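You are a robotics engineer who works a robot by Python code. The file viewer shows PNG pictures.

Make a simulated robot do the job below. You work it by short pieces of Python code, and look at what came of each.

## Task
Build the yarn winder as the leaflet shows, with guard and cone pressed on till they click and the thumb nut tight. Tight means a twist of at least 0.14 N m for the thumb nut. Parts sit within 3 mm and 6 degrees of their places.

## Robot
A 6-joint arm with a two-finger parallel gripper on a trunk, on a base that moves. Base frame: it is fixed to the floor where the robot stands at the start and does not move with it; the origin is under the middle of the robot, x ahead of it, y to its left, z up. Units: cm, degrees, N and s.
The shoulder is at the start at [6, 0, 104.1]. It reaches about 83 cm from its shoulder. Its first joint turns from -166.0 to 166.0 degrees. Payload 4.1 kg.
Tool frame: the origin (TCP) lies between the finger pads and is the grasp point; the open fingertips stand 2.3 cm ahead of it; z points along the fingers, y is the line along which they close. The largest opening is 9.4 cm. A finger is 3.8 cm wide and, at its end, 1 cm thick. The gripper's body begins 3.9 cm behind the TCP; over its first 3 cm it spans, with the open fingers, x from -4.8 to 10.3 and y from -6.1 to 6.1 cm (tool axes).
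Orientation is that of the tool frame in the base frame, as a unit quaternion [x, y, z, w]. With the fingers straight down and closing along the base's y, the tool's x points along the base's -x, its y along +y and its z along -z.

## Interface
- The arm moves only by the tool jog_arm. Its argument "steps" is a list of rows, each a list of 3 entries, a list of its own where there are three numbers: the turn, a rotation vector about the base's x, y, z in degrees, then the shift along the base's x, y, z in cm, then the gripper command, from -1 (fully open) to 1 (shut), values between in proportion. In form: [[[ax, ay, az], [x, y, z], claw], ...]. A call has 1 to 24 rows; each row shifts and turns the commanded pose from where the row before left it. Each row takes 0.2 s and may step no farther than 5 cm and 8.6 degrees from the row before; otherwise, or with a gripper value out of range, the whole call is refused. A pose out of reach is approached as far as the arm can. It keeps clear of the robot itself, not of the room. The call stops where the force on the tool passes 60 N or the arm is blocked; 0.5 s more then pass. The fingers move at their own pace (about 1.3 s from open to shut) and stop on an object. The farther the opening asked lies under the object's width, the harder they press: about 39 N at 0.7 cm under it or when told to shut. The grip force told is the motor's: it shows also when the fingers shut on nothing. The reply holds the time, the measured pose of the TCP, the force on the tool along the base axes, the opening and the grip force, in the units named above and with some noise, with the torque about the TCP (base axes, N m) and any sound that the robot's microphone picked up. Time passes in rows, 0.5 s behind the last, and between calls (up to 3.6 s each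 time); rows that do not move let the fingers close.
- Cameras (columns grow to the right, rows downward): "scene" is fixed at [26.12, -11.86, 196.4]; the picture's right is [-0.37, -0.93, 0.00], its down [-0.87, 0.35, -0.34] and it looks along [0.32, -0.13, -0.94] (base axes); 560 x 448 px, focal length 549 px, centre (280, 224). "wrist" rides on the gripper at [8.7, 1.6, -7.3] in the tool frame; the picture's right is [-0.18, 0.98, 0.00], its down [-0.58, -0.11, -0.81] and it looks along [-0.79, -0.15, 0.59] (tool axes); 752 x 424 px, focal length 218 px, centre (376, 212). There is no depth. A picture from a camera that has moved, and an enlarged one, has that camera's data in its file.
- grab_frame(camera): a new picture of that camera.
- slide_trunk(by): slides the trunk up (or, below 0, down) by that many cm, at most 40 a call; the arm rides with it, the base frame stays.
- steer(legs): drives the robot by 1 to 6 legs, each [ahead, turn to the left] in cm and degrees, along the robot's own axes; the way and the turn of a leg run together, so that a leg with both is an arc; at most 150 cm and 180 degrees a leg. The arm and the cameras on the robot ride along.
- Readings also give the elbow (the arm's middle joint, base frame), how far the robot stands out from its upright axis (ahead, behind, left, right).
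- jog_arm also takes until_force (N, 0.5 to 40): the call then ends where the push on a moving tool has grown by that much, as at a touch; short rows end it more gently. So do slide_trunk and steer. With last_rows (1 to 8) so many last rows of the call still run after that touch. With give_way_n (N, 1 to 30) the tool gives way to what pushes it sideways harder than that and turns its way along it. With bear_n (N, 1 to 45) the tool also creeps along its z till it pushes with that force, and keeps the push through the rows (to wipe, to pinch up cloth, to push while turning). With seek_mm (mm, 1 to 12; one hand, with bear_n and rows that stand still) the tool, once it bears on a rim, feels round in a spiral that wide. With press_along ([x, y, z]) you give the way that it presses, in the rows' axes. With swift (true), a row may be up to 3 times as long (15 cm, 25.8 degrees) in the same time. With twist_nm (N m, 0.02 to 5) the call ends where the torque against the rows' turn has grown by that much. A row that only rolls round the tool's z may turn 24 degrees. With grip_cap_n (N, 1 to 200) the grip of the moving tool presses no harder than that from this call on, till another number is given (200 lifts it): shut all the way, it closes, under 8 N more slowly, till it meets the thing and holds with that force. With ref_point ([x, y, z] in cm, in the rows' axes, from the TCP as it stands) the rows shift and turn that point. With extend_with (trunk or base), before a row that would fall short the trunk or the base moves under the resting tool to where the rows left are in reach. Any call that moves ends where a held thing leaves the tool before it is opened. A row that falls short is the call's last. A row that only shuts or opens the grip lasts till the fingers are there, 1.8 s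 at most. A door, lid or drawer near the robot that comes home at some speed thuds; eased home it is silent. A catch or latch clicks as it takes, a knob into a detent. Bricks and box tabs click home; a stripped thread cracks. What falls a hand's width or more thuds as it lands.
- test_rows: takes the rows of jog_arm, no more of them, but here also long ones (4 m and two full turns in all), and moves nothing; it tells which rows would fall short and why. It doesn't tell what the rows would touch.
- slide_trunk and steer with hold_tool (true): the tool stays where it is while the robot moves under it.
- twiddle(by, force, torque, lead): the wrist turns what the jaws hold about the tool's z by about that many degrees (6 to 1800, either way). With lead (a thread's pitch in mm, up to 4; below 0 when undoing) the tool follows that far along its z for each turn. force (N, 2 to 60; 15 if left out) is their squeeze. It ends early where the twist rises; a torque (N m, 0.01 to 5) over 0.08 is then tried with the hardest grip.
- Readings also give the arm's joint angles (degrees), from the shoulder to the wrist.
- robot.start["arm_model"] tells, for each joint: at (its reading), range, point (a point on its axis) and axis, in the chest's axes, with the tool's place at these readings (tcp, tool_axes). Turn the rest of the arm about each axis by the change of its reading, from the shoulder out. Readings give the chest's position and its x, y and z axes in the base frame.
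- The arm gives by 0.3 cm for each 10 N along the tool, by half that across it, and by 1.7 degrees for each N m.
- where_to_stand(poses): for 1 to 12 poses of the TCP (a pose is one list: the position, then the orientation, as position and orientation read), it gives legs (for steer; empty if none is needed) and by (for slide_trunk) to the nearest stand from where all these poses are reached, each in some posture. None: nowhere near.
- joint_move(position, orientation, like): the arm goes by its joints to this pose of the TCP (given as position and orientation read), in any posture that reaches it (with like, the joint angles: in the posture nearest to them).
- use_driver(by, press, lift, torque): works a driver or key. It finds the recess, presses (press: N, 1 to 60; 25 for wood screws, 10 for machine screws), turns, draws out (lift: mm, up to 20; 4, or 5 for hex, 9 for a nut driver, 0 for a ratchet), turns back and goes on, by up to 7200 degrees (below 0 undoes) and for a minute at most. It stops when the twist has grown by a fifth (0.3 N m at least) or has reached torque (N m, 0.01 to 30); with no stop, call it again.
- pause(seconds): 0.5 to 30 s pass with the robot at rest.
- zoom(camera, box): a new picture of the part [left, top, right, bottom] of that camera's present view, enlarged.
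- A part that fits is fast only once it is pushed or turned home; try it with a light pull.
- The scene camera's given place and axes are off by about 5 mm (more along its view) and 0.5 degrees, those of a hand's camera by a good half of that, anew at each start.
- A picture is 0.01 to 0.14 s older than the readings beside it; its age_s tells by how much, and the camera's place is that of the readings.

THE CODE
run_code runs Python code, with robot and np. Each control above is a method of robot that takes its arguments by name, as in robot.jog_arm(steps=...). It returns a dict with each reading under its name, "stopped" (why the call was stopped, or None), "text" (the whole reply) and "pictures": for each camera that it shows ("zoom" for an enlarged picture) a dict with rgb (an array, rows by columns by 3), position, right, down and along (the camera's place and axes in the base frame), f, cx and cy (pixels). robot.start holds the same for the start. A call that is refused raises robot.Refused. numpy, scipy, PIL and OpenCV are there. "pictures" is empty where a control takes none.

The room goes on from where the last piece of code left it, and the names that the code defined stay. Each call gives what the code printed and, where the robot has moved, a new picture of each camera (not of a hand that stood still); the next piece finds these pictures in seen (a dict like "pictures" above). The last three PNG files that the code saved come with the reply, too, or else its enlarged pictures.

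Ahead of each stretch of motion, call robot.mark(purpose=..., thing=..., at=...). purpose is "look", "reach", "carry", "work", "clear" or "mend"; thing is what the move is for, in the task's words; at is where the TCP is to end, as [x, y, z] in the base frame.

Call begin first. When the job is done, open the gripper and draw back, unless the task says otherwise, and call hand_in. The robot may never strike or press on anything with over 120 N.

Request:
begin()

```text
The code runs in /workdir/runs/start0.
time: 0.0
position: [16.92, -35.56, 116.27]
orientation: [-0.001, 1.0, 0.0, 0.001]
wrist_force: [-0.2, 0.1, 0.4]
wrist_torque: [0.02, 0.01, 0.01]
grip_width: 9.4
grip_force: 0.1
joint angles: [72.9, -0.5, 0.0, 99.2, 0.0, 81.3, -72.9]
elbow: [6.95, -3.41, 135.27]
trunk travel left (down, up): [-47.1, 11.9]
robot x, y, heading: [0.13, -0.04, -0.1]
stands out: [25.5, 25.5, 26.8, 41.7]
chest position: [-0.1, 0.07, 104.15]
chest axes: [[1.0, 0.0, 0.0], [0.0, 1.0, 0.0], [0.0, 0.0, 1.0]]
at 0 s; pictures: scene, wrist
```

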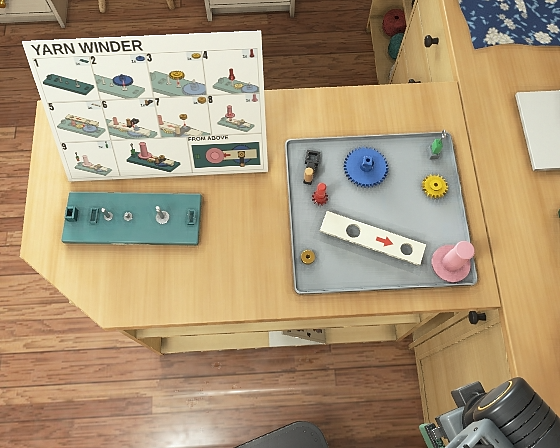

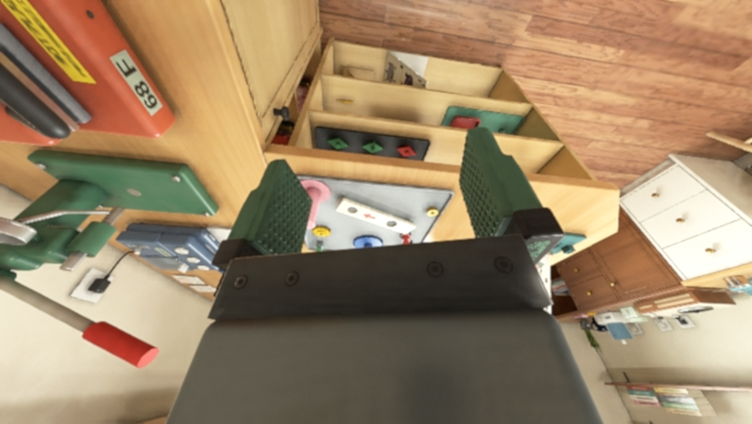

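```python
from PIL import Image
import json
print({k:v for k,v in robot.start.items() if k not in('pictures',)})
def z(cam,box,name):
    r=robot.zoom(camera=cam,box=box)
    p=r['pictures']['zoom']
    Image.fromarray(p['rgb']).save(name)
    print({k:(v if k!='rgb' else v.shape) for k,v in p.items()})
    return p
a=z('scene',[20,25,280,185],'a.png')
b=z('scene',[50,170,220,270],'b.png')
c=z('scene',[275,120,495,305],'c.png')
```

```text
{'stopped': None, 'text': 'time: 0.0\nposition: [16.92, -35.56, 116.27]\norientation: [-0.001, 1.0, 0.0, 0.001]\nwrist_force: [-0.2, 0.1, 0.4]\nwrist_torque: [0.02, 0.01, 0.01]\ngrip_width: 9.4\ngrip_force: 0.1\njoint angles: [72.9, -0.5, 0.0, 99.2, 0.0, 81.3, -72.9]\nelbow: [6.95, -3.41, 135.27]\ntrunk travel left (down, up): [-47.1, 11.9]\nrobot x, y, heading: [0.13, -0.04, -0.1]\nstands out: [25.5, 25.5, 26.8, 41.7]\nchest position: [-0.1, 0.07, 104.15]\nchest axes: [[1.0, 0.0, 0.0], [0.0, 1.0, 0.0], [0.0, 0.0, 1.0]]', 'time': 0.0, 'position': [16.92, -35.56, 116.27], 'orientation': [-0.001, 1.0, 0.0, 0.001], 'wrist_force': [-0.2, 0.1, 0.4], 'wrist_torque': [0.02, 0.01, 0.01], 'grip_width': 9.4, 'grip_force': 0.1, 'joint angles': [72.9, -0.5, 0.0, 99.2, 0.0, 81.3, -72.9], 'elbow': [6.95, -3.41, 135.27], 'trunk travel left (down, up)': [-47.1, 11.9], 'robot x, y, heading': [0.13, -0.04, -0.1], 'stands out': [25.5, 25.5, 26.8, 41.7], 'chest position': [-0.1, 0.07, 104.15], 'chest axes': [[1.0, 0.0, 0.0], [0.0, 1.0, 0.0], [0.0, 0.0, 1.0]], 'arm_model': {'at': [72.91, -0.49, 0.0, 99.19, 0.0, 81.3, -72.91], 'range': [[-164.0, 164.0], [-84.0, 118.0], [0.0, 0.0], [2.0, 147.0], [-164.0, 164.0], [-115.0, 115.0], [-172.0, 172.0]], 'point': [[6.0, 0.0, -16.08], [6.0, 0.0, 0.01], [5.98, 0.08, 9.37], [6.99, -3.21, 31.25], [10.28, -13.91, 33.2],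 [16.94, -35.56, 29.74], [16.93, -35.56, 22.74]], 'axis': [[0.0, 0.0, -1.0], [0.9559, 0.2938, 0.0], [0.0, 0.0, 0.0], [0.9559, 0.2938, 0.0], [0.2904, -0.9449, -0.1513], [0.9559, 0.2938, -0.0001], [-0.0001, 0.0, -1.0]], 'slides': [False, False, False, False, False, False, False], 'tcp': [16.93, -35.56, 12.04], 'tool_axes': [[-1.0, 0.0, 0.0001], [0.0, 1.0, 0.0], [-0.0001, 0.0, -1.0]]}}
{'position': array([ 26.12, -11.86, 196.4 ]), 'right': array([-0.3727, -0.9279,  0.    ]), 'down': array([-0.8711,  0.3499, -0.3446]), 'along': array([ 0.3198, -0.1284, -0.9388]), 'f': 1182.7, 'cx': 560.0, 'cy': 480.3, 'age_s': 0.026, 'rgb': (448, 560, 3)}
{'position': array([ 26.12, -11.86, 196.4 ]), 'right': array([-0.3727, -0.9279,  0.    ]), 'down': array([-0.8711,  0.3499, -0.3446]), 'along': array([ 0.3198, -0.1284, -0.9388]), 'f': 1808.9, 'cx': 757.6, 'cy': 237.2, 'age_s': 0.026, 'rgb': (448, 560, 3)}
{'position': array([ 26.12, -11.86, 196.4 ]), 'right': array([-0.3727, -0.9279,  0.    ]), 'down': array([-0.8711,  0.3499, -0.3446]), 'along': array([ 0.3198, -0.1284, -0.9388]), 'f': 1329.8, 'cx': 25.7, 'cy': 251.8, 'age_s': 0.026, 'rgb': (448, 560, 3)}
at 0 s; pictures: a.png, b.png, c.png
```

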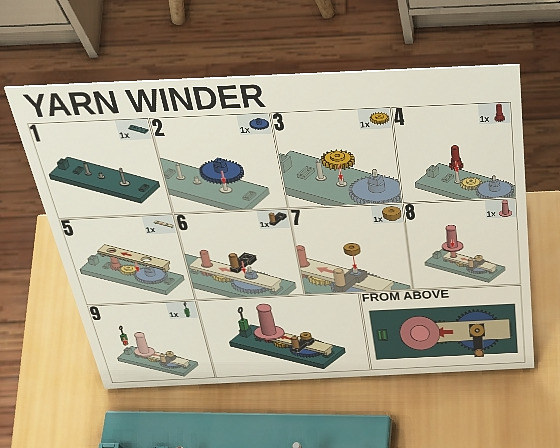

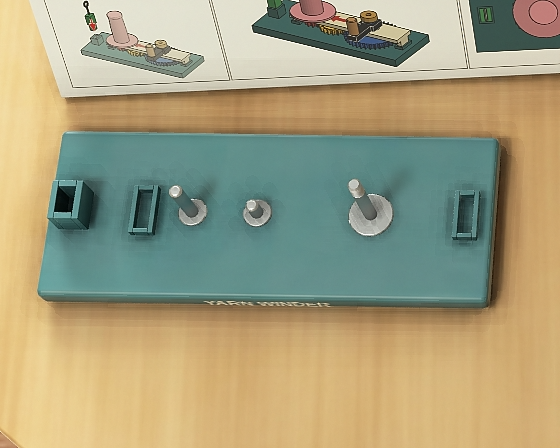

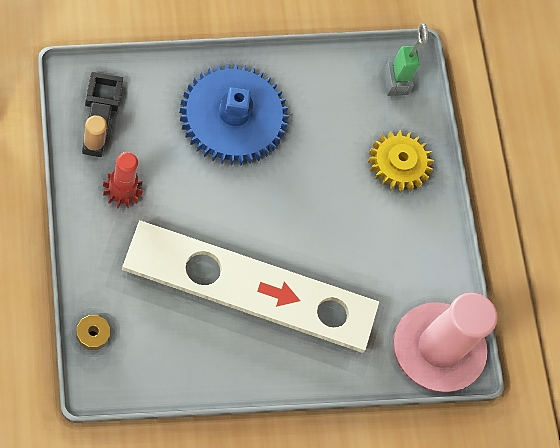

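```python
def zz(cam,box):
    r=robot.zoom(camera=cam,box=box)
    return r['pictures']['zoom']
def mont(ims,name,cols=2):
    h=max(i.shape[0] for i in ims);w=max(i.shape[1] for i in ims)
    rows=(len(ims)+cols-1)//cols
    M=np.zeros((h*rows,w*cols,3),np.uint8)
    for k,i in enumerate(ims):
        M[(k//cols)*h:(k//cols)*h+i.shape[0],(k%cols)*w:(k%cols)*w+i.shape[1]]=i
    Image.fromarray(M).save(name)
mont([zz('scene',b)['rgb'] for b in ([30,50,105,110],[88,50,163,110],[145,45,220,105],[198,42,273,102])],'a.png')
mont([zz('scene',b)['rgb'] for b in ([42,92,117,152],[97,90,172,150],[147,86,222,146],[198,85,273,145])],'b.png')
mont([zz('scene',b)['rgb'] for b in ([52,130,127,190],[115,128,195,192],[185,124,265,188])],'c.png')
```

```text
at 0 s; pictures: a.png, b.png, c.png
```

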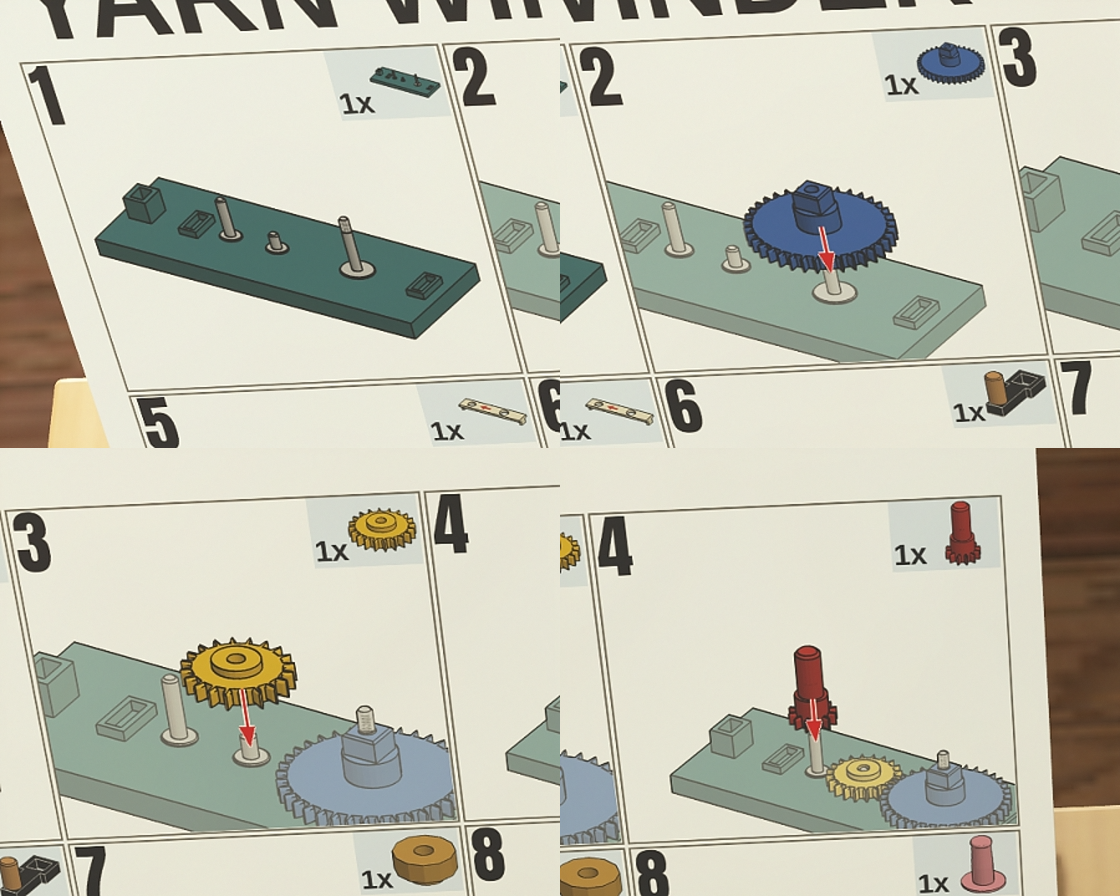

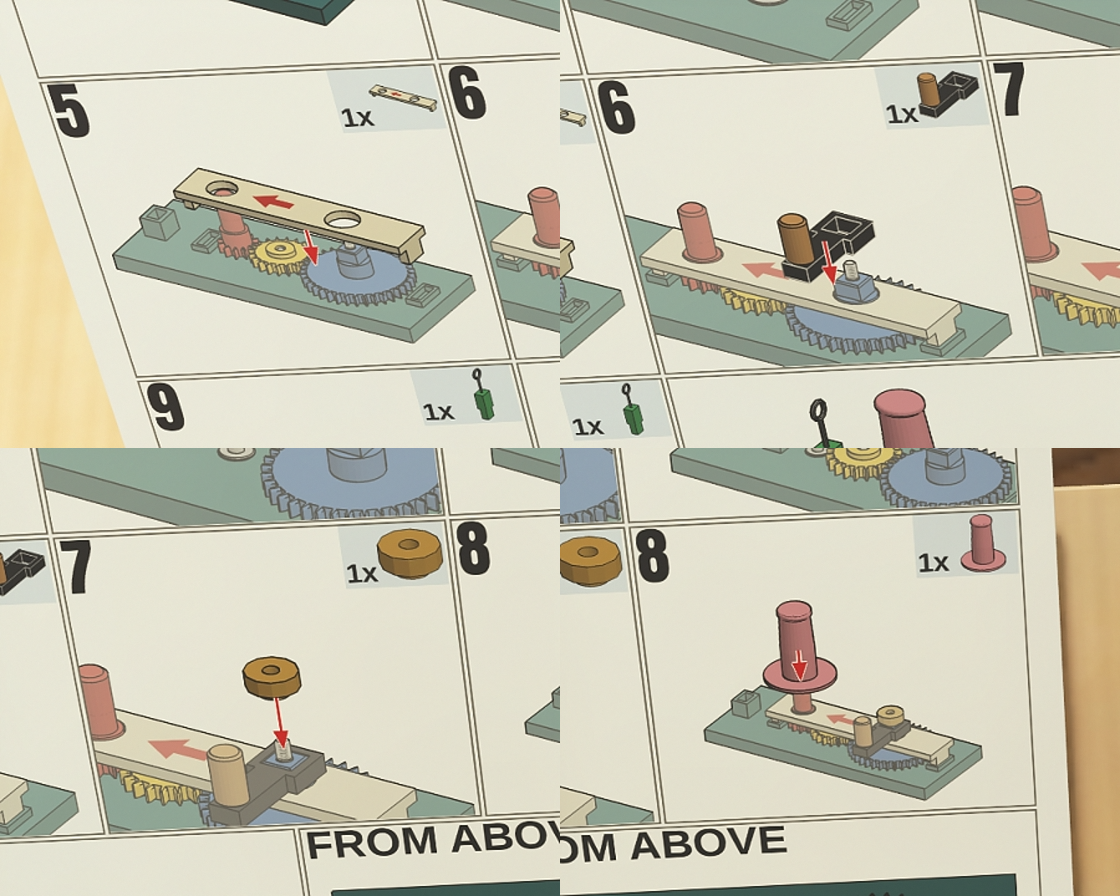

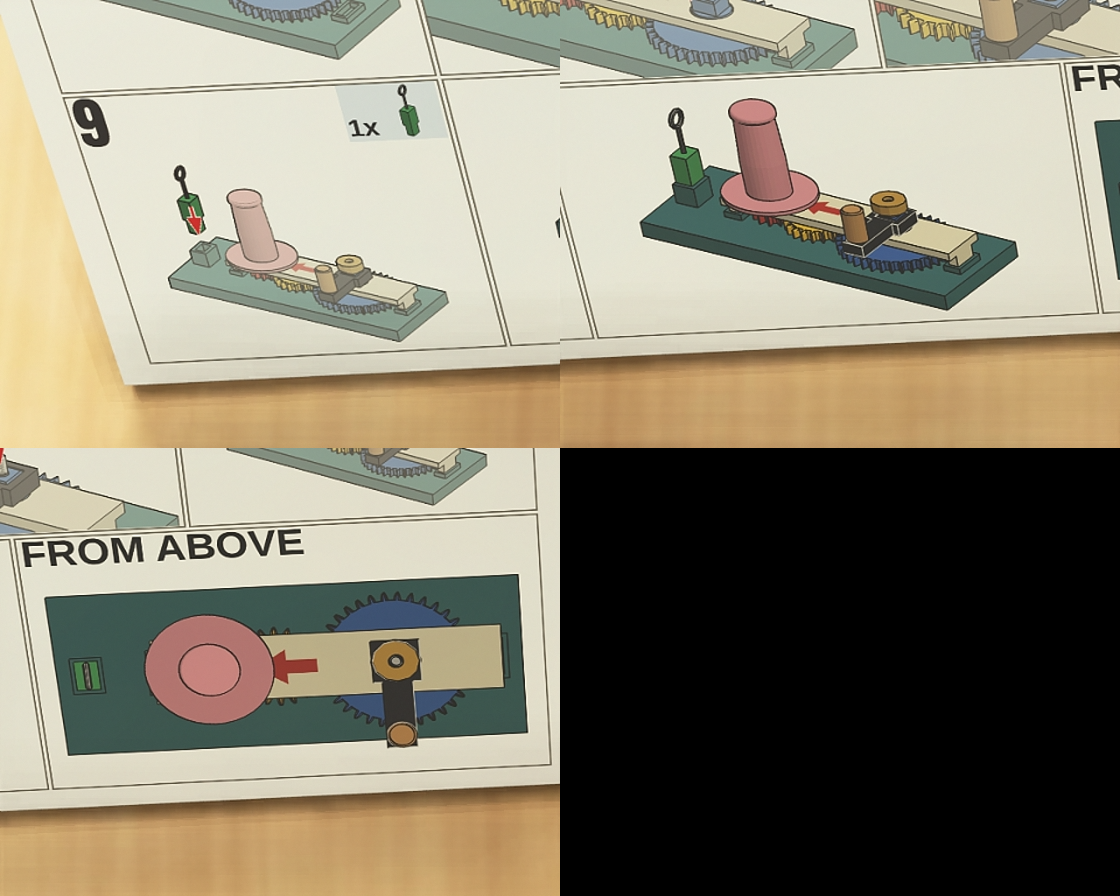

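```python
def zc(cam,cx,cy,w=93):
    h=w*0.8 if cam=='scene' else w*424/752
    return zz(cam,[cx-w/2,cy-h/2,cx+w/2,cy+h/2])
Z={}
for n,(cx,cy) in dict(baseL=(95,218),baseR=(170,218),crank=(315,178),blue=(367,168),guide=(436,155),yellow=(435,186),cone=(452,260),nut=(308,256),guardL=(350,228),guardR=(400,245)).items():
    Z[n]=zc('scene',cx,cy,80)
    print(n,{k:(v if k!='rgb' else v.shape) for k,v in Z[n].items() if k in('f','cx','cy','rgb')})
mont([Z[n]['rgb'] for n in ('baseL','baseR','crank','blue')],'a.png')
mont([Z[n]['rgb'] for n in ('guide','yellow','cone','nut')],'b.png')
mont([Z[n]['rgb'] for n in ('guardL','guardR')],'c.png')
```

```text
baseL {'f': 3843.9, 'cx': 1575.0, 'cy': 266.0, 'rgb': (448, 560, 3)}
baseR {'f': 3843.9, 'cx': 1050.0, 'cy': 266.0, 'rgb': (448, 560, 3)}
crank {'f': 3843.9, 'cx': 35.0, 'cy': 546.0, 'rgb': (448, 560, 3)}
blue {'f': 3843.9, 'cx': -329.0, 'cy': 616.0, 'rgb': (448, 560, 3)}
guide {'f': 3843.9, 'cx': -812.0, 'cy': 707.0, 'rgb': (448, 560, 3)}
yellow {'f': 3843.9, 'cx': -805.0, 'cy': 490.0, 'rgb': (448, 560, 3)}
cone {'f': 3843.9, 'cx': -924.0, 'cy': -28.0, 'rgb': (448, 560, 3)}
nut {'f': 3843.9, 'cx': 84.0, 'cy': 0.0, 'rgb': (448, 560, 3)}
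guardL {'f': 3843.9, 'cx': -210.0, 'cy': 196.0, 'rgb': (448, 560, 3)}
guardR {'f': 3843.9, 'cx': -560.0, 'cy': 77.0, 'rgb': (448, 560, 3)}
at 0 s; pictures: a.png, b.png, c.png
```

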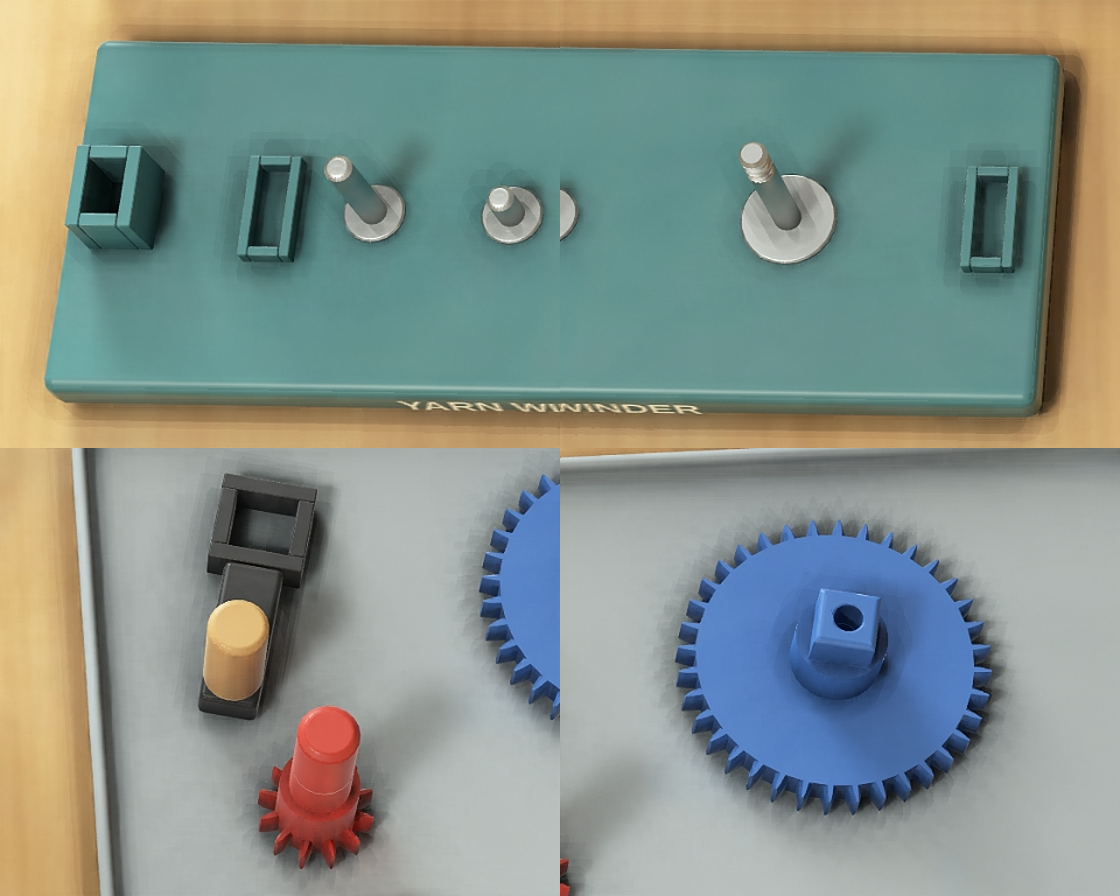

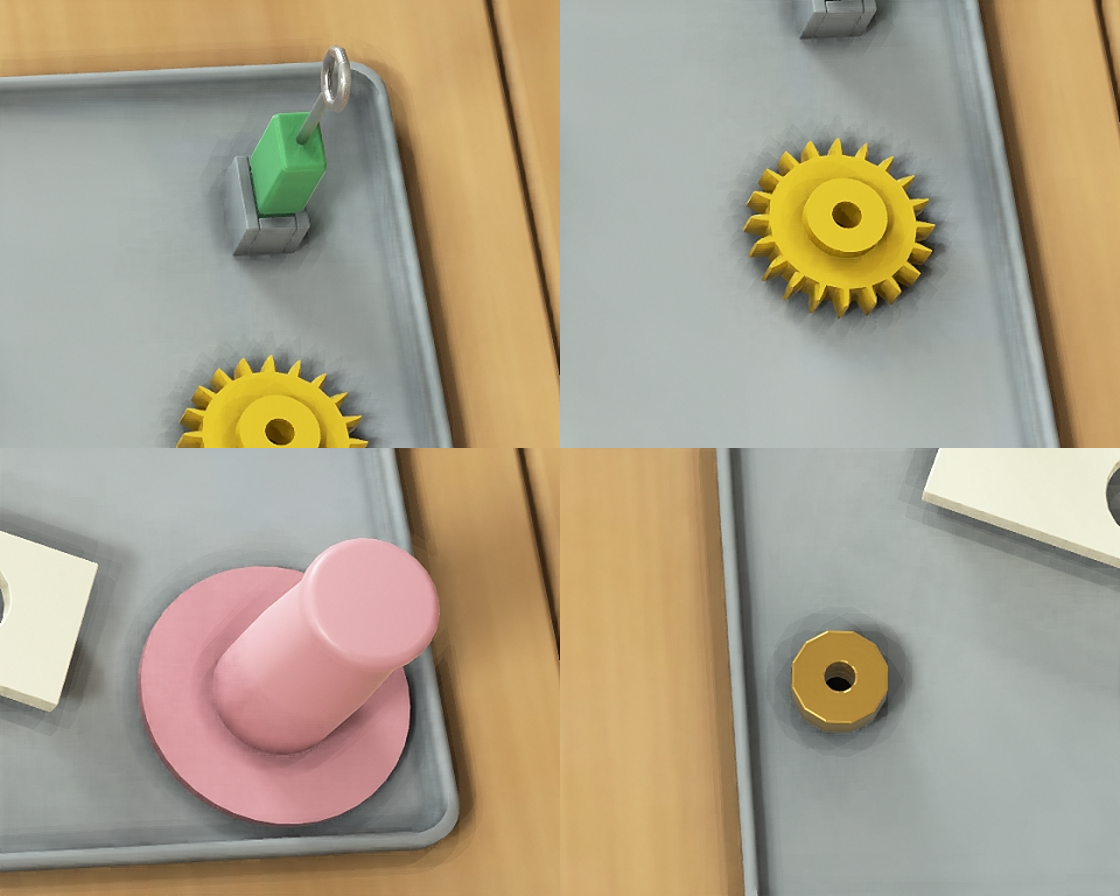

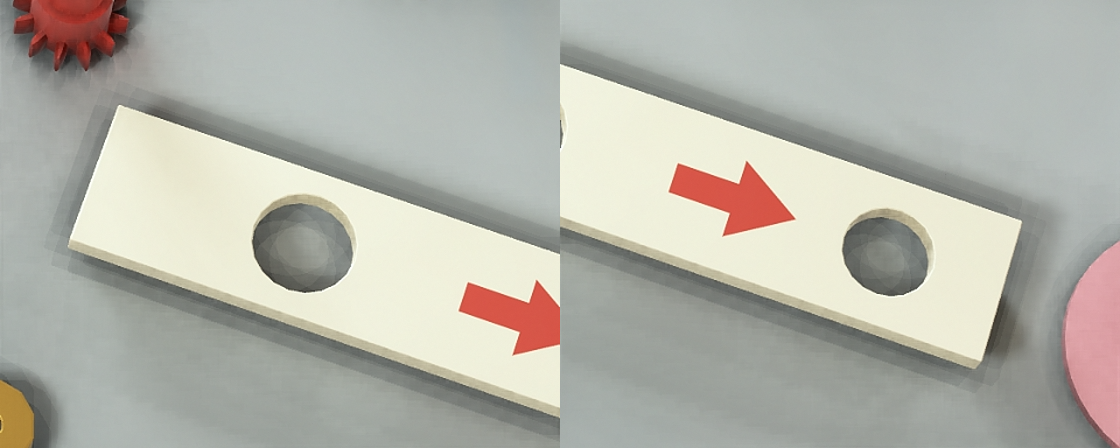

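```python
from scipy.spatial.transform import Rotation as R
import cv2
np.set_printoptions(precision=2,suppress=True,linewidth=160)
def ray(p,u,v):
    d=np.array(p['along'])+np.array(p['right'])*(u-p['cx'])/p['f']+np.array(p['down'])*(v-p['cy'])/p['f']
    return np.array(p['position'],float),d/np.linalg.norm(d)
def onz(p,u,v,z):
    o,d=ray(p,u,v);return o+d*(z-o[2])/d[2]
def proj(p,P):
    q=np.array(P,float)-np.array(p['position'])
    a=q@np.array(p['along'])
    return np.stack([p['cx']+p['f']*(q@np.array(p['right']))/a,p['cy']+p['f']*(q@np.array(p['down']))/a],-1)
def tri(*obs):
    A=np.zeros((3,3));b=np.zeros(3);rs=[]
    for p,u,v in obs:
        o,d=ray(p,u,v);M=np.eye(3)-np.outer(d,d);A+=M;b+=M@o;rs.append((o,M))
    X=np.linalg.solve(A,b)
    return X,[round(float(np.linalg.norm(M@(X-o))),2) for o,M in rs]
W0=zz('wrist',[290,150,470,251.5])
W1=zz('wrist',[500,160,640,270])
print({k:(v if k!='rgb' else v.shape) for k,v in W0.items()})
Image.fromarray(W0['rgb']).save('a.png');Image.fromarray(W1['rgb']).save('b.png')
S0=robot.start['pictures']['scene']
Image.fromarray(S0['rgb']).resize((1120,896),Image.LANCZOS).save('c.png')
```

```text
{'position': array([  8.22, -34.09, 123.55]), 'right': array([ 0.18,  0.98, -0.  ]), 'down': array([ 0.58, -0.11,  0.81]), 'along': array([ 0.79, -0.15, -0.59]), 'f': 912.2, 'cx': 359.3, 'cy': 259.0, 'age_s': 0.035, 'rgb': (424, 752, 3)}
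at 0 s; pictures: a.png, b.png, c.png
```

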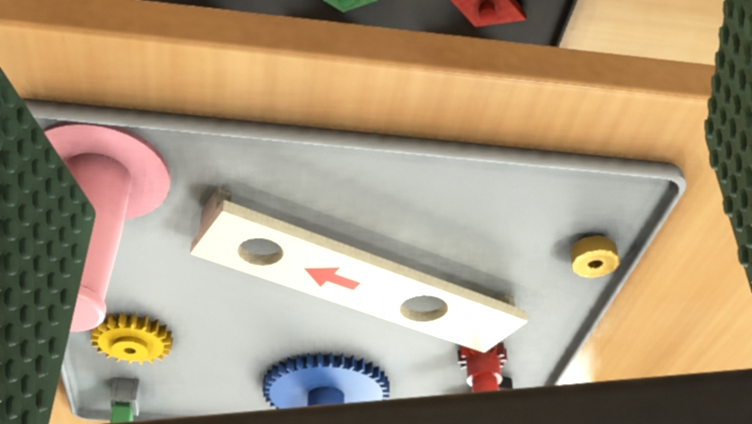

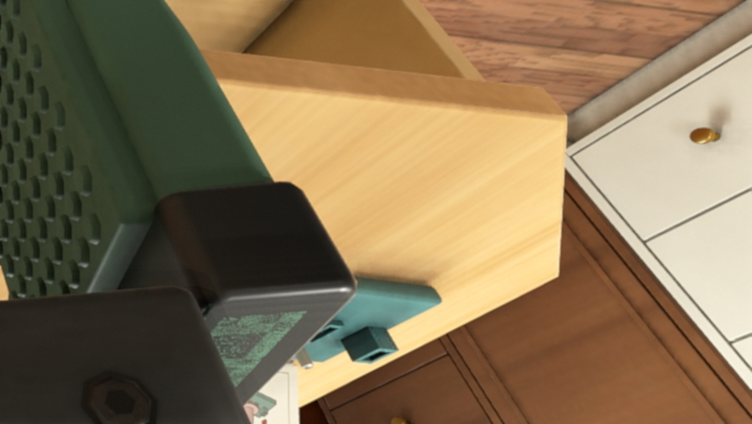

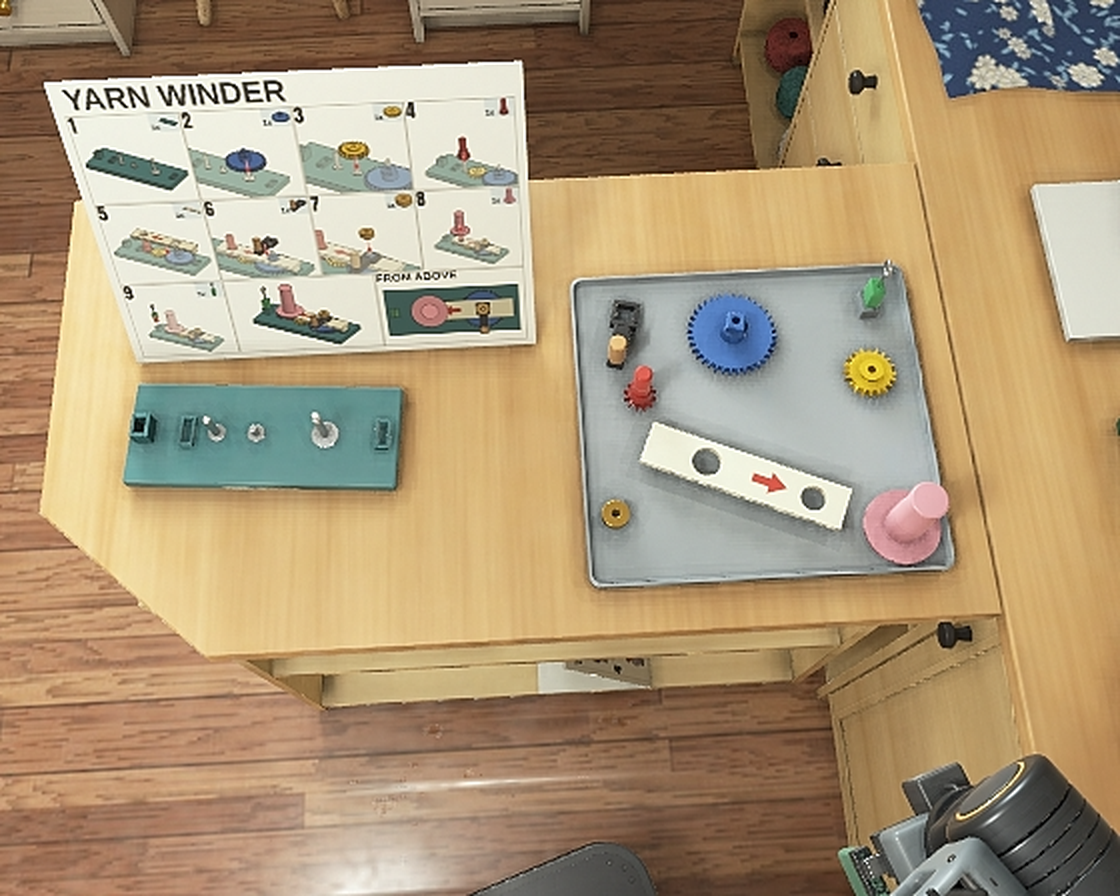

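```python
print('nut',tri((W0,595,263),(Z['nut'],280,229)))
print('yel',tri((W0,130,351),(Z['yellow'],286,214)))
print('gh1',tri((W0,424,308),(Z['guardL'],304,243)))
print('gh2',tri((W0,260,251),(Z['guardR'],328,252)))
print('gc',tri((W0,528,319),(Z['guardL'],69,239)))
print('gc',tri((W0,192,251),(Z['guardR'],461,220)))
print('t1',tri((W1,566,117),(S0,104,328.5)))
print('t2',tri((W1,559,276),(S0,20.5,255.5)))
print('basecorner',tri((W1,441,300),(Z['baseL'],47,385)))
print('sock',tri((W1,376,353),(Z['baseL'],101,185)))
```

```text
nut (array([ 53.1 , -28.57,  92.27]), [0.1, 0.1])
yel (array([ 57.64, -59.17,  92.3 ]), [0.16, 0.16])
gh1 (array([ 54.44, -38.86,  93.32]), [0.13, 0.13])
gh2 (array([ 47.08, -47.06,  93.29]), [0.1, 0.1])
gc (array([ 57.07, -32.72,  93.19]), [0.14, 0.14])
gc (array([ 46.57, -50.93,  93.16]), [0.18, 0.18])
t1 (array([54.86, 13.18, 90.29]), [0.21, 0.21])
t2 (array([75.17, 24.87, 90.46]), [0.34, 0.34])
basecorner (array([74.49, 15.96, 91.93]), [0.22, 0.22])
sock (array([78.84, 12.56, 93.97]), [0.28, 0.28])
at 0 s; pictures: none, as the robot has not moved
```

```python
T=90.3
def vert(p,bot,top,zb):
    B=onz(p,*bot,zb)
    o,d=ray(p,*top)
    # closest point on vertical line
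    t=((B[:2]-o[:2])@d[:2])/(d[:2]@d[:2]);X=o+t*d
    return B,X
zb=92.0
L=Z['baseL'];Rr=Z['baseR']
print('base corners',onz(L,100,42,zb),onz(L,46,388,zb),onz(Rr,500,56,zb),onz(Rr,477,405,zb))
print('red post',vert(L,(375,212),(338,167),zb+.2))
print('yel post',vert(L,(512,214),(500,198),zb+.2))
print('blue post',vert(Rr,(228,217),(192,153),zb+.2))
print('slotL',[onz(L,*q,zb+.6) for q in((251,156),(303,157),(292,256),(238,256))])
print('slotR',[onz(Rr,*q,zb+.6) for q in((407,167),(459,168),(453,266),(401,265))])
print('socket',vert(L,(153,248),(130,227),zb),[onz(L,*q,94) for q in((78,146),(142,147),(130,227),(66,225))])
zt=90.6
print('blue',onz(Z['blue'],275,211,zt+1),onz(Z['blue'],287,169,zt+4))
print('crank',[onz(Z['crank'],*q,zt+1.2) for q in((224,26),(317,41),(303,122),(209,107))])
print('red',onz(Z['crank'],317,362,zt+1),onz(Z['crank'],328,285,zt+6))
print('guide',onz(Z['guide'],299,141,zt+5))
print('cone',onz(Z['cone'],276,245,zt+.3),onz(Z['cone'],372,155,zt+9))
print('tray',[onz(S0,*q,91.3) for q in((286,140),(451,131),(478,286),(296,294))])
print('table',[onz(S0,*q,T) for q in((37,101),(20.5,255.5),(104,328.5),(499,307),(457,82))])
print('leaflet',[onz(S0,*q,T) for q in((68,181),(268,172))])
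```

```text
base corners [84.48 11.69 92.  ] [74.53 15.82 92.  ] [ 73.86 -13.53  92.  ] [63.86 -9.38 92.  ]
red post (array([76.15,  5.58, 92.2 ]), array([76.14,  5.59, 95.75]))
yel post (array([74.6 ,  1.91, 92.2 ]), array([74.6 ,  1.92, 93.5 ]))
blue post (array([71.91, -4.55, 92.2 ]), array([71.91, -4.55, 97.19]))
slotL [array([78.98,  8.39, 92.6 ]), array([78.39,  6.99, 92.6 ]), array([75.53,  8.11, 92.6 ]), array([76.11,  9.55, 92.6 ])]
slotR [array([71.28, -9.87, 92.6 ]), array([ 70.69, -11.26,  92.6 ]), array([ 67.88, -10.12,  92.6 ]), array([68.47, -8.74, 92.6 ])]
socket (array([77.56, 11.89, 92.  ]), array([77.54, 11.93, 93.8 ])) [array([80.42, 12.64, 94.  ]), array([79.71, 10.94, 94.  ]), array([77.44, 11.88, 94.  ]), array([78.18, 13.56, 94.  ])]
blue [ 67.11 -47.98  91.6 ] [ 67.05 -47.86  94.6 ]
crank [array([ 75.28, -37.81,  91.8 ]), array([ 73.75, -40.24,  91.8 ]), array([ 71.4 , -38.76,  91.8 ]), array([ 72.92, -36.32,  91.8 ])]
red [ 64.09 -36.09  91.6 ] [ 64.34 -36.16  96.6 ]
guide [ 64.75 -62.72  95.6 ]
cone [ 41.63 -54.93  90.9 ] [ 41.59 -54.89  99.6 ]
tray [array([ 79.38, -34.64,  91.3 ]), array([ 68.05, -68.76,  91.3 ]), array([ 35.48, -57.38,  91.3 ]), array([ 47.28, -23.71,  91.3 ])]
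table [array([109.84,  13.24,  90.3 ]), array([75.48, 24.69, 90.3 ]), array([55.01, 13.03, 90.3 ]), array([ 30.35, -59.57,  90.3 ]), array([ 79.18, -76.54,  90.3 ])]
leaflet [array([88.01, 11.7 , 90.3 ]), array([ 74.18, -28.4 ,  90.3 ])]
at 0 s; pictures: none, as the robot has not moved
```

```python
a=zz('scene',[120,280,520,448]);Image.fromarray(a['rgb']).save('a.png')
b=zz('wrist',[230,20,630,245]);Image.fromarray(b['rgb']).save('b.png')
nn=np.array([.947,-.3216]);tt=np.array([.3216,.947])
def nt(P):return np.array([P[:2]@nn,P[:2]@tt])
for q in ((163,354),(395,346),(410,346)):
    P=onz(S0,*q,0);print(P,nt(P))
for zq in (15,25,35): print(onz(S0,305,422,zq),onz(S0,326,440,zq),onz(S0,240,446,zq))
R0=R.from_quat([0,1,0,0])
def ori(psi): return R.from_euler('z',psi,degrees=True)*R0
def pose(P,psi): return list(map(float,P))+list(map(float,ori(psi).as_quat()))
poses=[pose([67.1,-48,95],-30),pose([71.9,-4.55,103],-23),pose([57.6,-59.2,93],-20),pose([74.6,1.9,95],67),pose([76.1,5.6,104],67),pose([50.8,-43,94],-132),pose([73.3,-38.3,93],-32),pose([41.6,-54.9,98],-30),pose([64.75,-62.7,96],-20),pose([79,12.2,99],-113),pose([76.1,5.6,110],-20)]
print(robot.where_to_stand(poses=poses)['text'])
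print(robot.where_to_stand(poses=poses[:8])['text'])
```

```text
[63.26 17.43  0.  ] [54.31 36.85]
[ 35.44 -59.25   0.  ] [ 52.62 -44.71]
[ 33.47 -64.15   0.  ] [ 52.33 -49.99]
[ 24.2  -19.45  15.  ] [ 16.99 -23.42  15.  ] [25.24  1.71 15.  ]
[ 24.3  -19.03  25.  ] [ 17.49 -22.79  25.  ] [25.29  0.96 25.  ]
[ 24.41 -18.61  35.  ] [ 17.99 -22.15  35.  ] [25.34  0.21 35.  ]
legs: None
by: None
legs: [[0.0, -18.4], [23.72, 0.0], [0.0, 3.4]]
by: 10.0
at 0 s; pictures: scene, wrist, a.png, b.png
```

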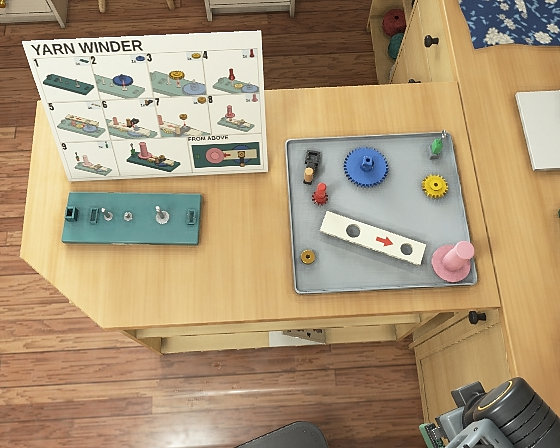

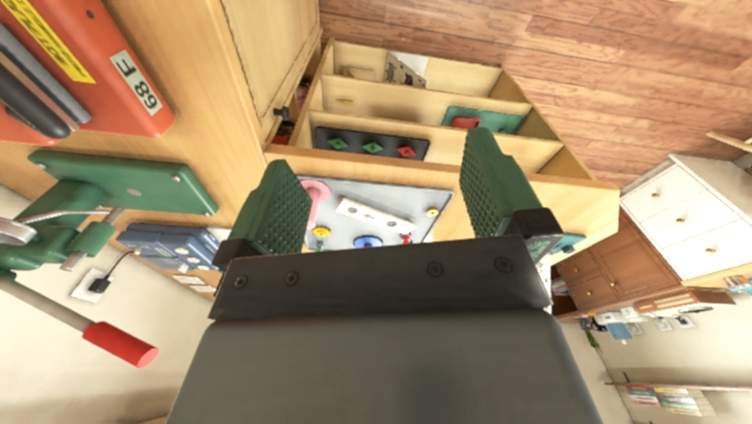

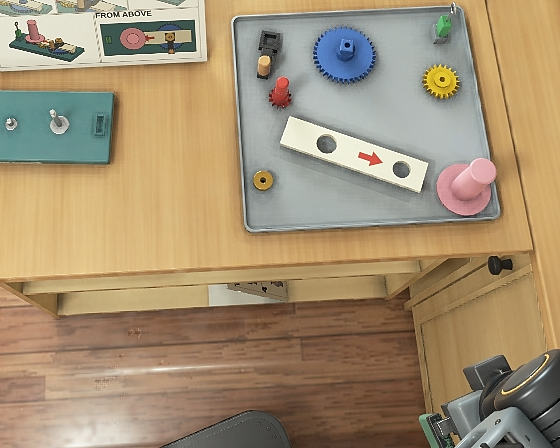

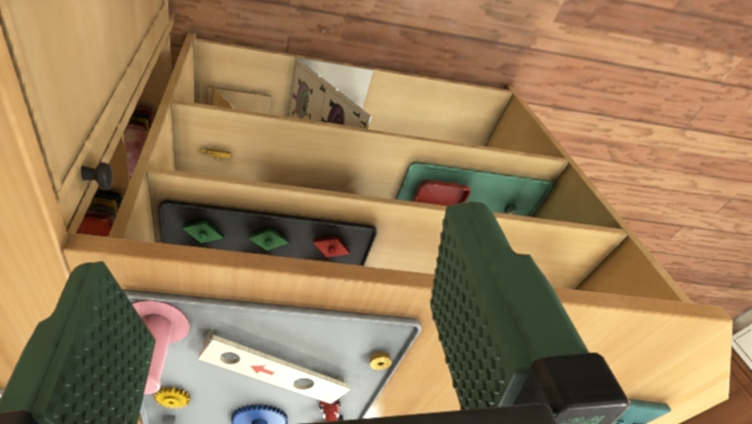

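```python
X,e=tri((b,511,87),(S0,162,354));print(X,e,nt(X))
X,e=tri((b,192,33),(S0,397,345));print(X,e,nt(X))
for q in((511,87),(192,33)):
    for zq in (0,3,6):
        P=onz(b,*q,zq);print(P,nt(P))
pts=dict(blue=(67.1,-48),yel=(57.6,-59.2),red=(64.1,-36.1),crank=(73.3,-38.3),nut=(53.1,-28.6),cone=(41.6,-54.9),guide=(64.75,-62.7),bpost=(71.9,-4.55),rpost=(76.1,5.6),sock=(79,12.2))
for n0,t0 in ((20,0),(22,-4),(23,-6),(24,-6),(22,-10)):
    sh=nn*(n0+6)+tt*t0
    print(n0,t0,{k:round(float(np.linalg.norm(np.array(v)-sh)),1) for k,v in pts.items()})
for sub in ([0,1,2,3,4,5,6,7,10],[0,1,2,3,4,5,6,7,8,10],[0,1,2,3,4,5,6,7,9,10],[8,9]):
    print(sub,robot.where_to_stand(poses=[poses[i] for i in sub])['text'])
```

```text
[62.31 17.4   4.12] [0.41, 0.41] [53.41 36.52]
[ 35.09 -57.97   9.1 ] [0.15, 0.15] [ 51.87 -43.61]
[63.86 19.46  0.  ] [54.22 38.96]
[62.51 18.16  3.  ] [53.36 37.3 ]
[61.16 16.86  6.  ] [52.5  35.63]
[ 37.26 -60.03   0.  ] [ 54.59 -44.86]
[ 36.55 -59.4    3.  ] [ 53.72 -44.49]
[ 35.85 -58.77   6.  ] [ 52.85 -44.12]
20 0 {'blue': 58.1, 'yel': 60.6, 'red': 48.2, 'crank': 57.1, 'nut': 34.9, 'cone': 49.5, 'guide': 67.5, 'bpost': 47.4, 'rpost': 53.3, 'sock': 58.1}
22 -4 {'blue': 54.7, 'yel': 56.6, 'red': 45.3, 'crank': 54.4, 'nut': 32.0, 'cone': 45.2, 'guide': 63.7, 'bpost': 47.4, 'rpost': 54.1, 'sock': 59.3}
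23 -6 {'blue': 53.1, 'yel': 54.6, 'red': 44.0, 'crank': 53.1, 'nut': 30.7, 'cone': 43.0, 'guide': 61.7, 'bpost': 47.5, 'rpost': 54.6, 'sock': 60.0}
24 -6 {'blue': 52.1, 'yel': 53.8, 'red': 43.0, 'crank': 52.2, 'nut': 29.7, 'cone': 42.4, 'guide': 60.9, 'bpost': 46.7, 'rpost': 53.9, 'sock': 59.3}
22 -10 {'blue': 52.8, 'yel': 53.2, 'red': 44.4, 'crank': 53.8, 'nut': 31.5, 'cone': 40.8, 'guide': 60.6, 'bpost': 50.6, 'rpost': 58.0, 'sock': 63.6}
[0, 1, 2, 3, 4, 5, 6, 7, 10] legs: [[0.0, -18.4], [23.72, 0.0], [0.0, 3.4]]
by: 10.0
[0, 1, 2, 3, 4, 5, 6, 7, 8, 10] legs: None
by: None
[0, 1, 2, 3, 4, 5, 6, 7, 9, 10] legs: [[0.0, -18.4], [23.72, 0.0], [0.0, 3.4]]
by: 10.0
[8, 9] legs: None
by: None
at 0 s; pictures: scene, wrist
```

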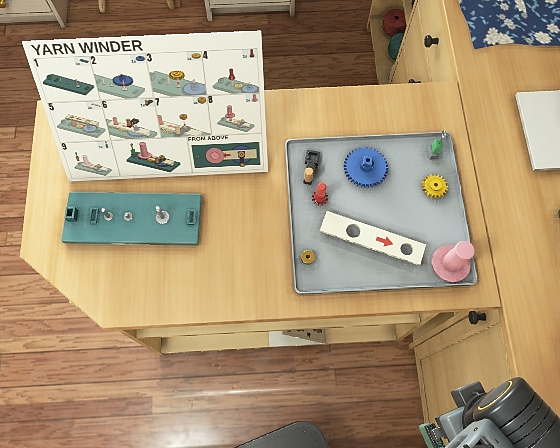

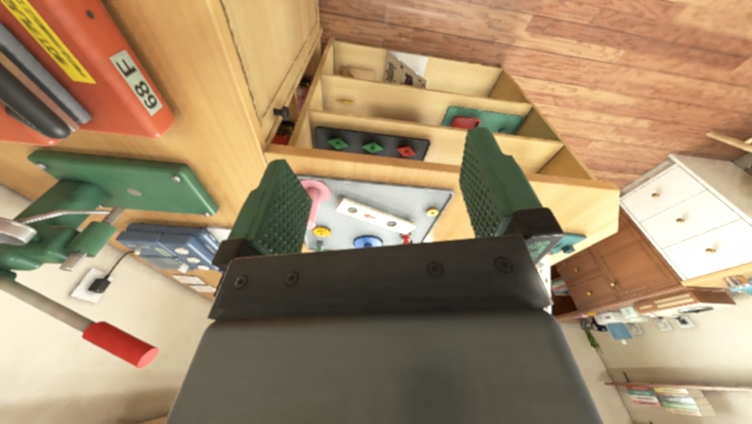

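```python
Wf=robot.start['pictures']['wrist']
for q in((215,212),(185,165),(30,155),(160,137),(175,118),(100,0)):
    P=onz(Wf,*q,91);print(q,P,nt(P))
for zq in (110,120,130):
    o,d=ray(Wf,150,355);print(o,d)
a=zz('wrist',[0,100,400,400]);Image.fromarray(a['rgb']).save('a.png')
print(robot.start['pictures']['wrist']['right'].round(4).tolist(),robot.start['pictures']['wrist']['along'].tolist(),robot.start['pictures']['wrist']['position'].tolist(),Wf['f'])
for i in range(4):
    p=robot.grab_frame(camera='wrist');q=p['pictures']['wrist'];print(q['position'].tolist(),q['along'].tolist(),list(p.keys()))
```

```text
(215, 212) [ 44.47 -82.19  91.  ] [ 68.54 -63.53]
(185, 165) [ 29.84 -76.04  91.  ] [ 52.71 -62.41]
(30, 155) [  22.49 -102.31   91.  ] [ 54.2  -89.66]
(160, 137) [ 23.68 -74.75  91.  ] [ 46.46 -63.17]
(175, 118) [ 21.2  -69.03  91.  ] [ 42.28 -58.56]
(100, 0) [  8.15 -64.58  91.  ] [ 28.48 -58.53]
[  8.22 -34.09 123.55] [ 0.62 -0.78 -0.04]
[  8.22 -34.09 123.55] [ 0.62 -0.78 -0.04]
[  8.22 -34.09 123.55] [ 0.62 -0.78 -0.04]
[0.1831, 0.9831, -0.0009] [0.7927, -0.1481, -0.5913] [8.22, -34.09, 123.55] 218.4
[8.22, -34.09, 123.55] [0.7927, -0.1481, -0.5913] ['stopped', 'text', 'taken', 'pictures']
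[8.22, -34.09, 123.55] [0.7927, -0.1481, -0.5913] ['stopped', 'text', 'taken', 'pictures']
[8.22, -34.09, 123.55] [0.7927, -0.1481, -0.5913] ['stopped', 'text', 'taken', 'pictures']
[8.22, -34.09, 123.55] [0.7927, -0.1481, -0.5913] ['stopped', 'text', 'taken', 'pictures']
at 0 s; pictures: a.png
```

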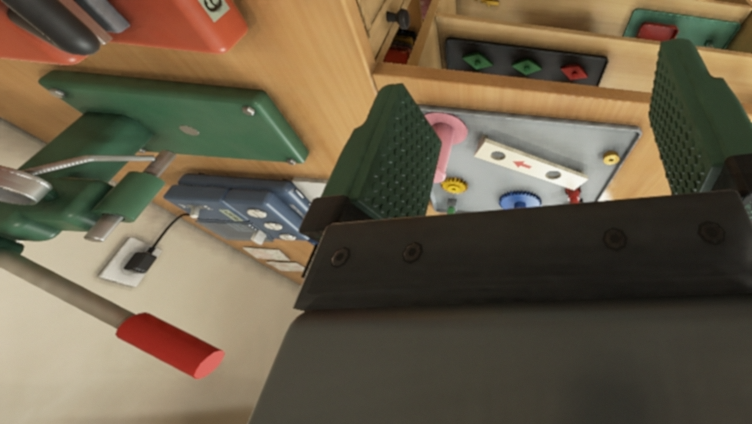

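```python
robot.mark(purpose='reach',thing='blue gear',at=[67.1,-48,95.5])
r=robot.slide_trunk(by=8)
print(r['stopped'])
r=robot.steer(legs=[[0,-36],[12,0],[12.1,17.2]])
print(r['text'])
```

```text
None
time: 5.9
position: [25.0, -51.84, 124.13]
orientation: [0.164, 0.986, -0.001, 0.0]
wrist_force: [-0.2, 0.3, -0.7]
wrist_torque: [0.0, 0.01, -0.03]
grip_width: 9.4
grip_force: 0.2
joint angles: [72.9, -0.4, 0.0, 99.1, 0.0, 81.3, -72.9]
elbow: [26.44, -18.17, 143.54]
trunk travel left (down, up): [-55.1, 3.9]
robot x, y, heading: [20.64, -12.76, -18.5]
stands out: [26.4, 25.5, 26.8, 41.7]
chest position: [20.42, -12.76, 112.1]
chest axes: [[0.9462, -0.3235, 0.0003], [0.3235, 0.9462, 0.0], [-0.0003, 0.0, 1.0]]
at 6 s; pictures: scene, wrist
```

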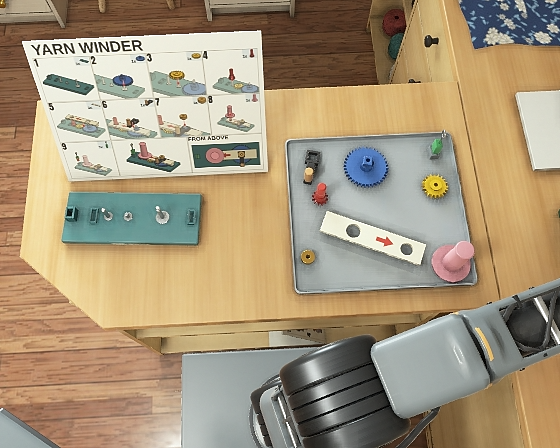

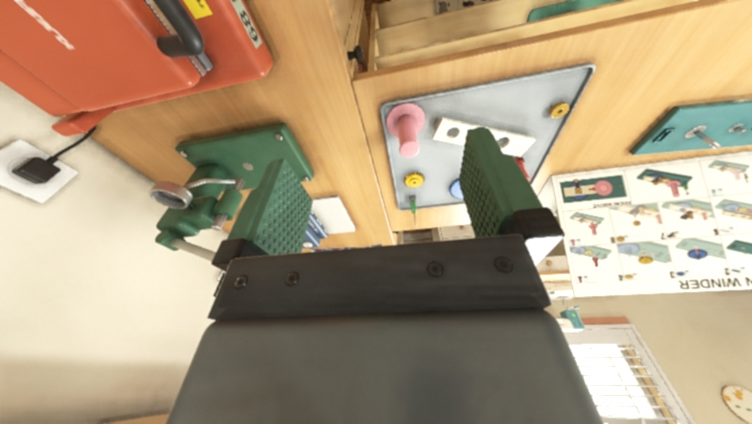

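```python
import time, pickle
def full(cam): return robot.grab_frame(camera=cam)['pictures'][cam]
def hires(cam,box,mag=6):
    """mosaic of zoom tiles over box, returns a picture dict"""
    Wd,Hh=(752,424) if cam=='wrist' else (560,448)
    tw,th=Wd/mag,Hh/mag
    x0,y0,x1,y1=[float(v) for v in box]
    x0=max(0,x0);y0=max(0,y0);x1=min(Wd,x1);y1=min(Hh,y1)
    nx=int(np.ceil((x1-x0)/(tw*0.97)));ny=int(np.ceil((y1-y0)/(th*0.97)))
    base=full(cam)
    f=base['f']*mag;cx=(Wd/2-x0)*mag;cy=(Hh/2-y0)*mag
    W_,H_=int((x1-x0)*mag),int((y1-y0)*mag)
    out=np.zeros((H_,W_,3),np.uint8)
    for j in range(ny):
        for i in range(nx):
            l=min(max(x0+i*tw*0.97-1,0),Wd-tw);t=min(max(y0+j*th*0.97-1,0),Hh-th)
            p=zz(cam,[l,t,l+tw,t+th])
            s=f/p['f']
            M=np.array([[s,0,cx-s*p['cx']+0.5*s-0.5],[0,s,cy-s*p['cy']+0.5*s-0.5]])
            w=cv2.warpAffine(p['rgb'],M,(W_,H_),flags=cv2.INTER_LINEAR,borderMode=cv2.BORDER_REPLICATE)
            m=cv2.warpAffine(np.ones(p['rgb'].shape[:2],np.uint8),M,(W_,H_),flags=cv2.INTER_NEAREST)>0
            out[m]=w[m]
    d={k:base[k] for k in('position','right','down','along')};d.update(f=f,cx=cx,cy=cy,rgb=out,cam=cam)
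    return d
t0=time.time()
A1=hires('wrist',[370,55,600,225],5)
A2=hires('wrist',[620,90,752,170],6)
print(time.time()-t0)
Image.fromarray(A1['rgb']).save('a.png');Image.fromarray(A2['rgb']).save('b.png')
```

```text
8.854544878005981
at 6 s; pictures: a.png, b.png
```

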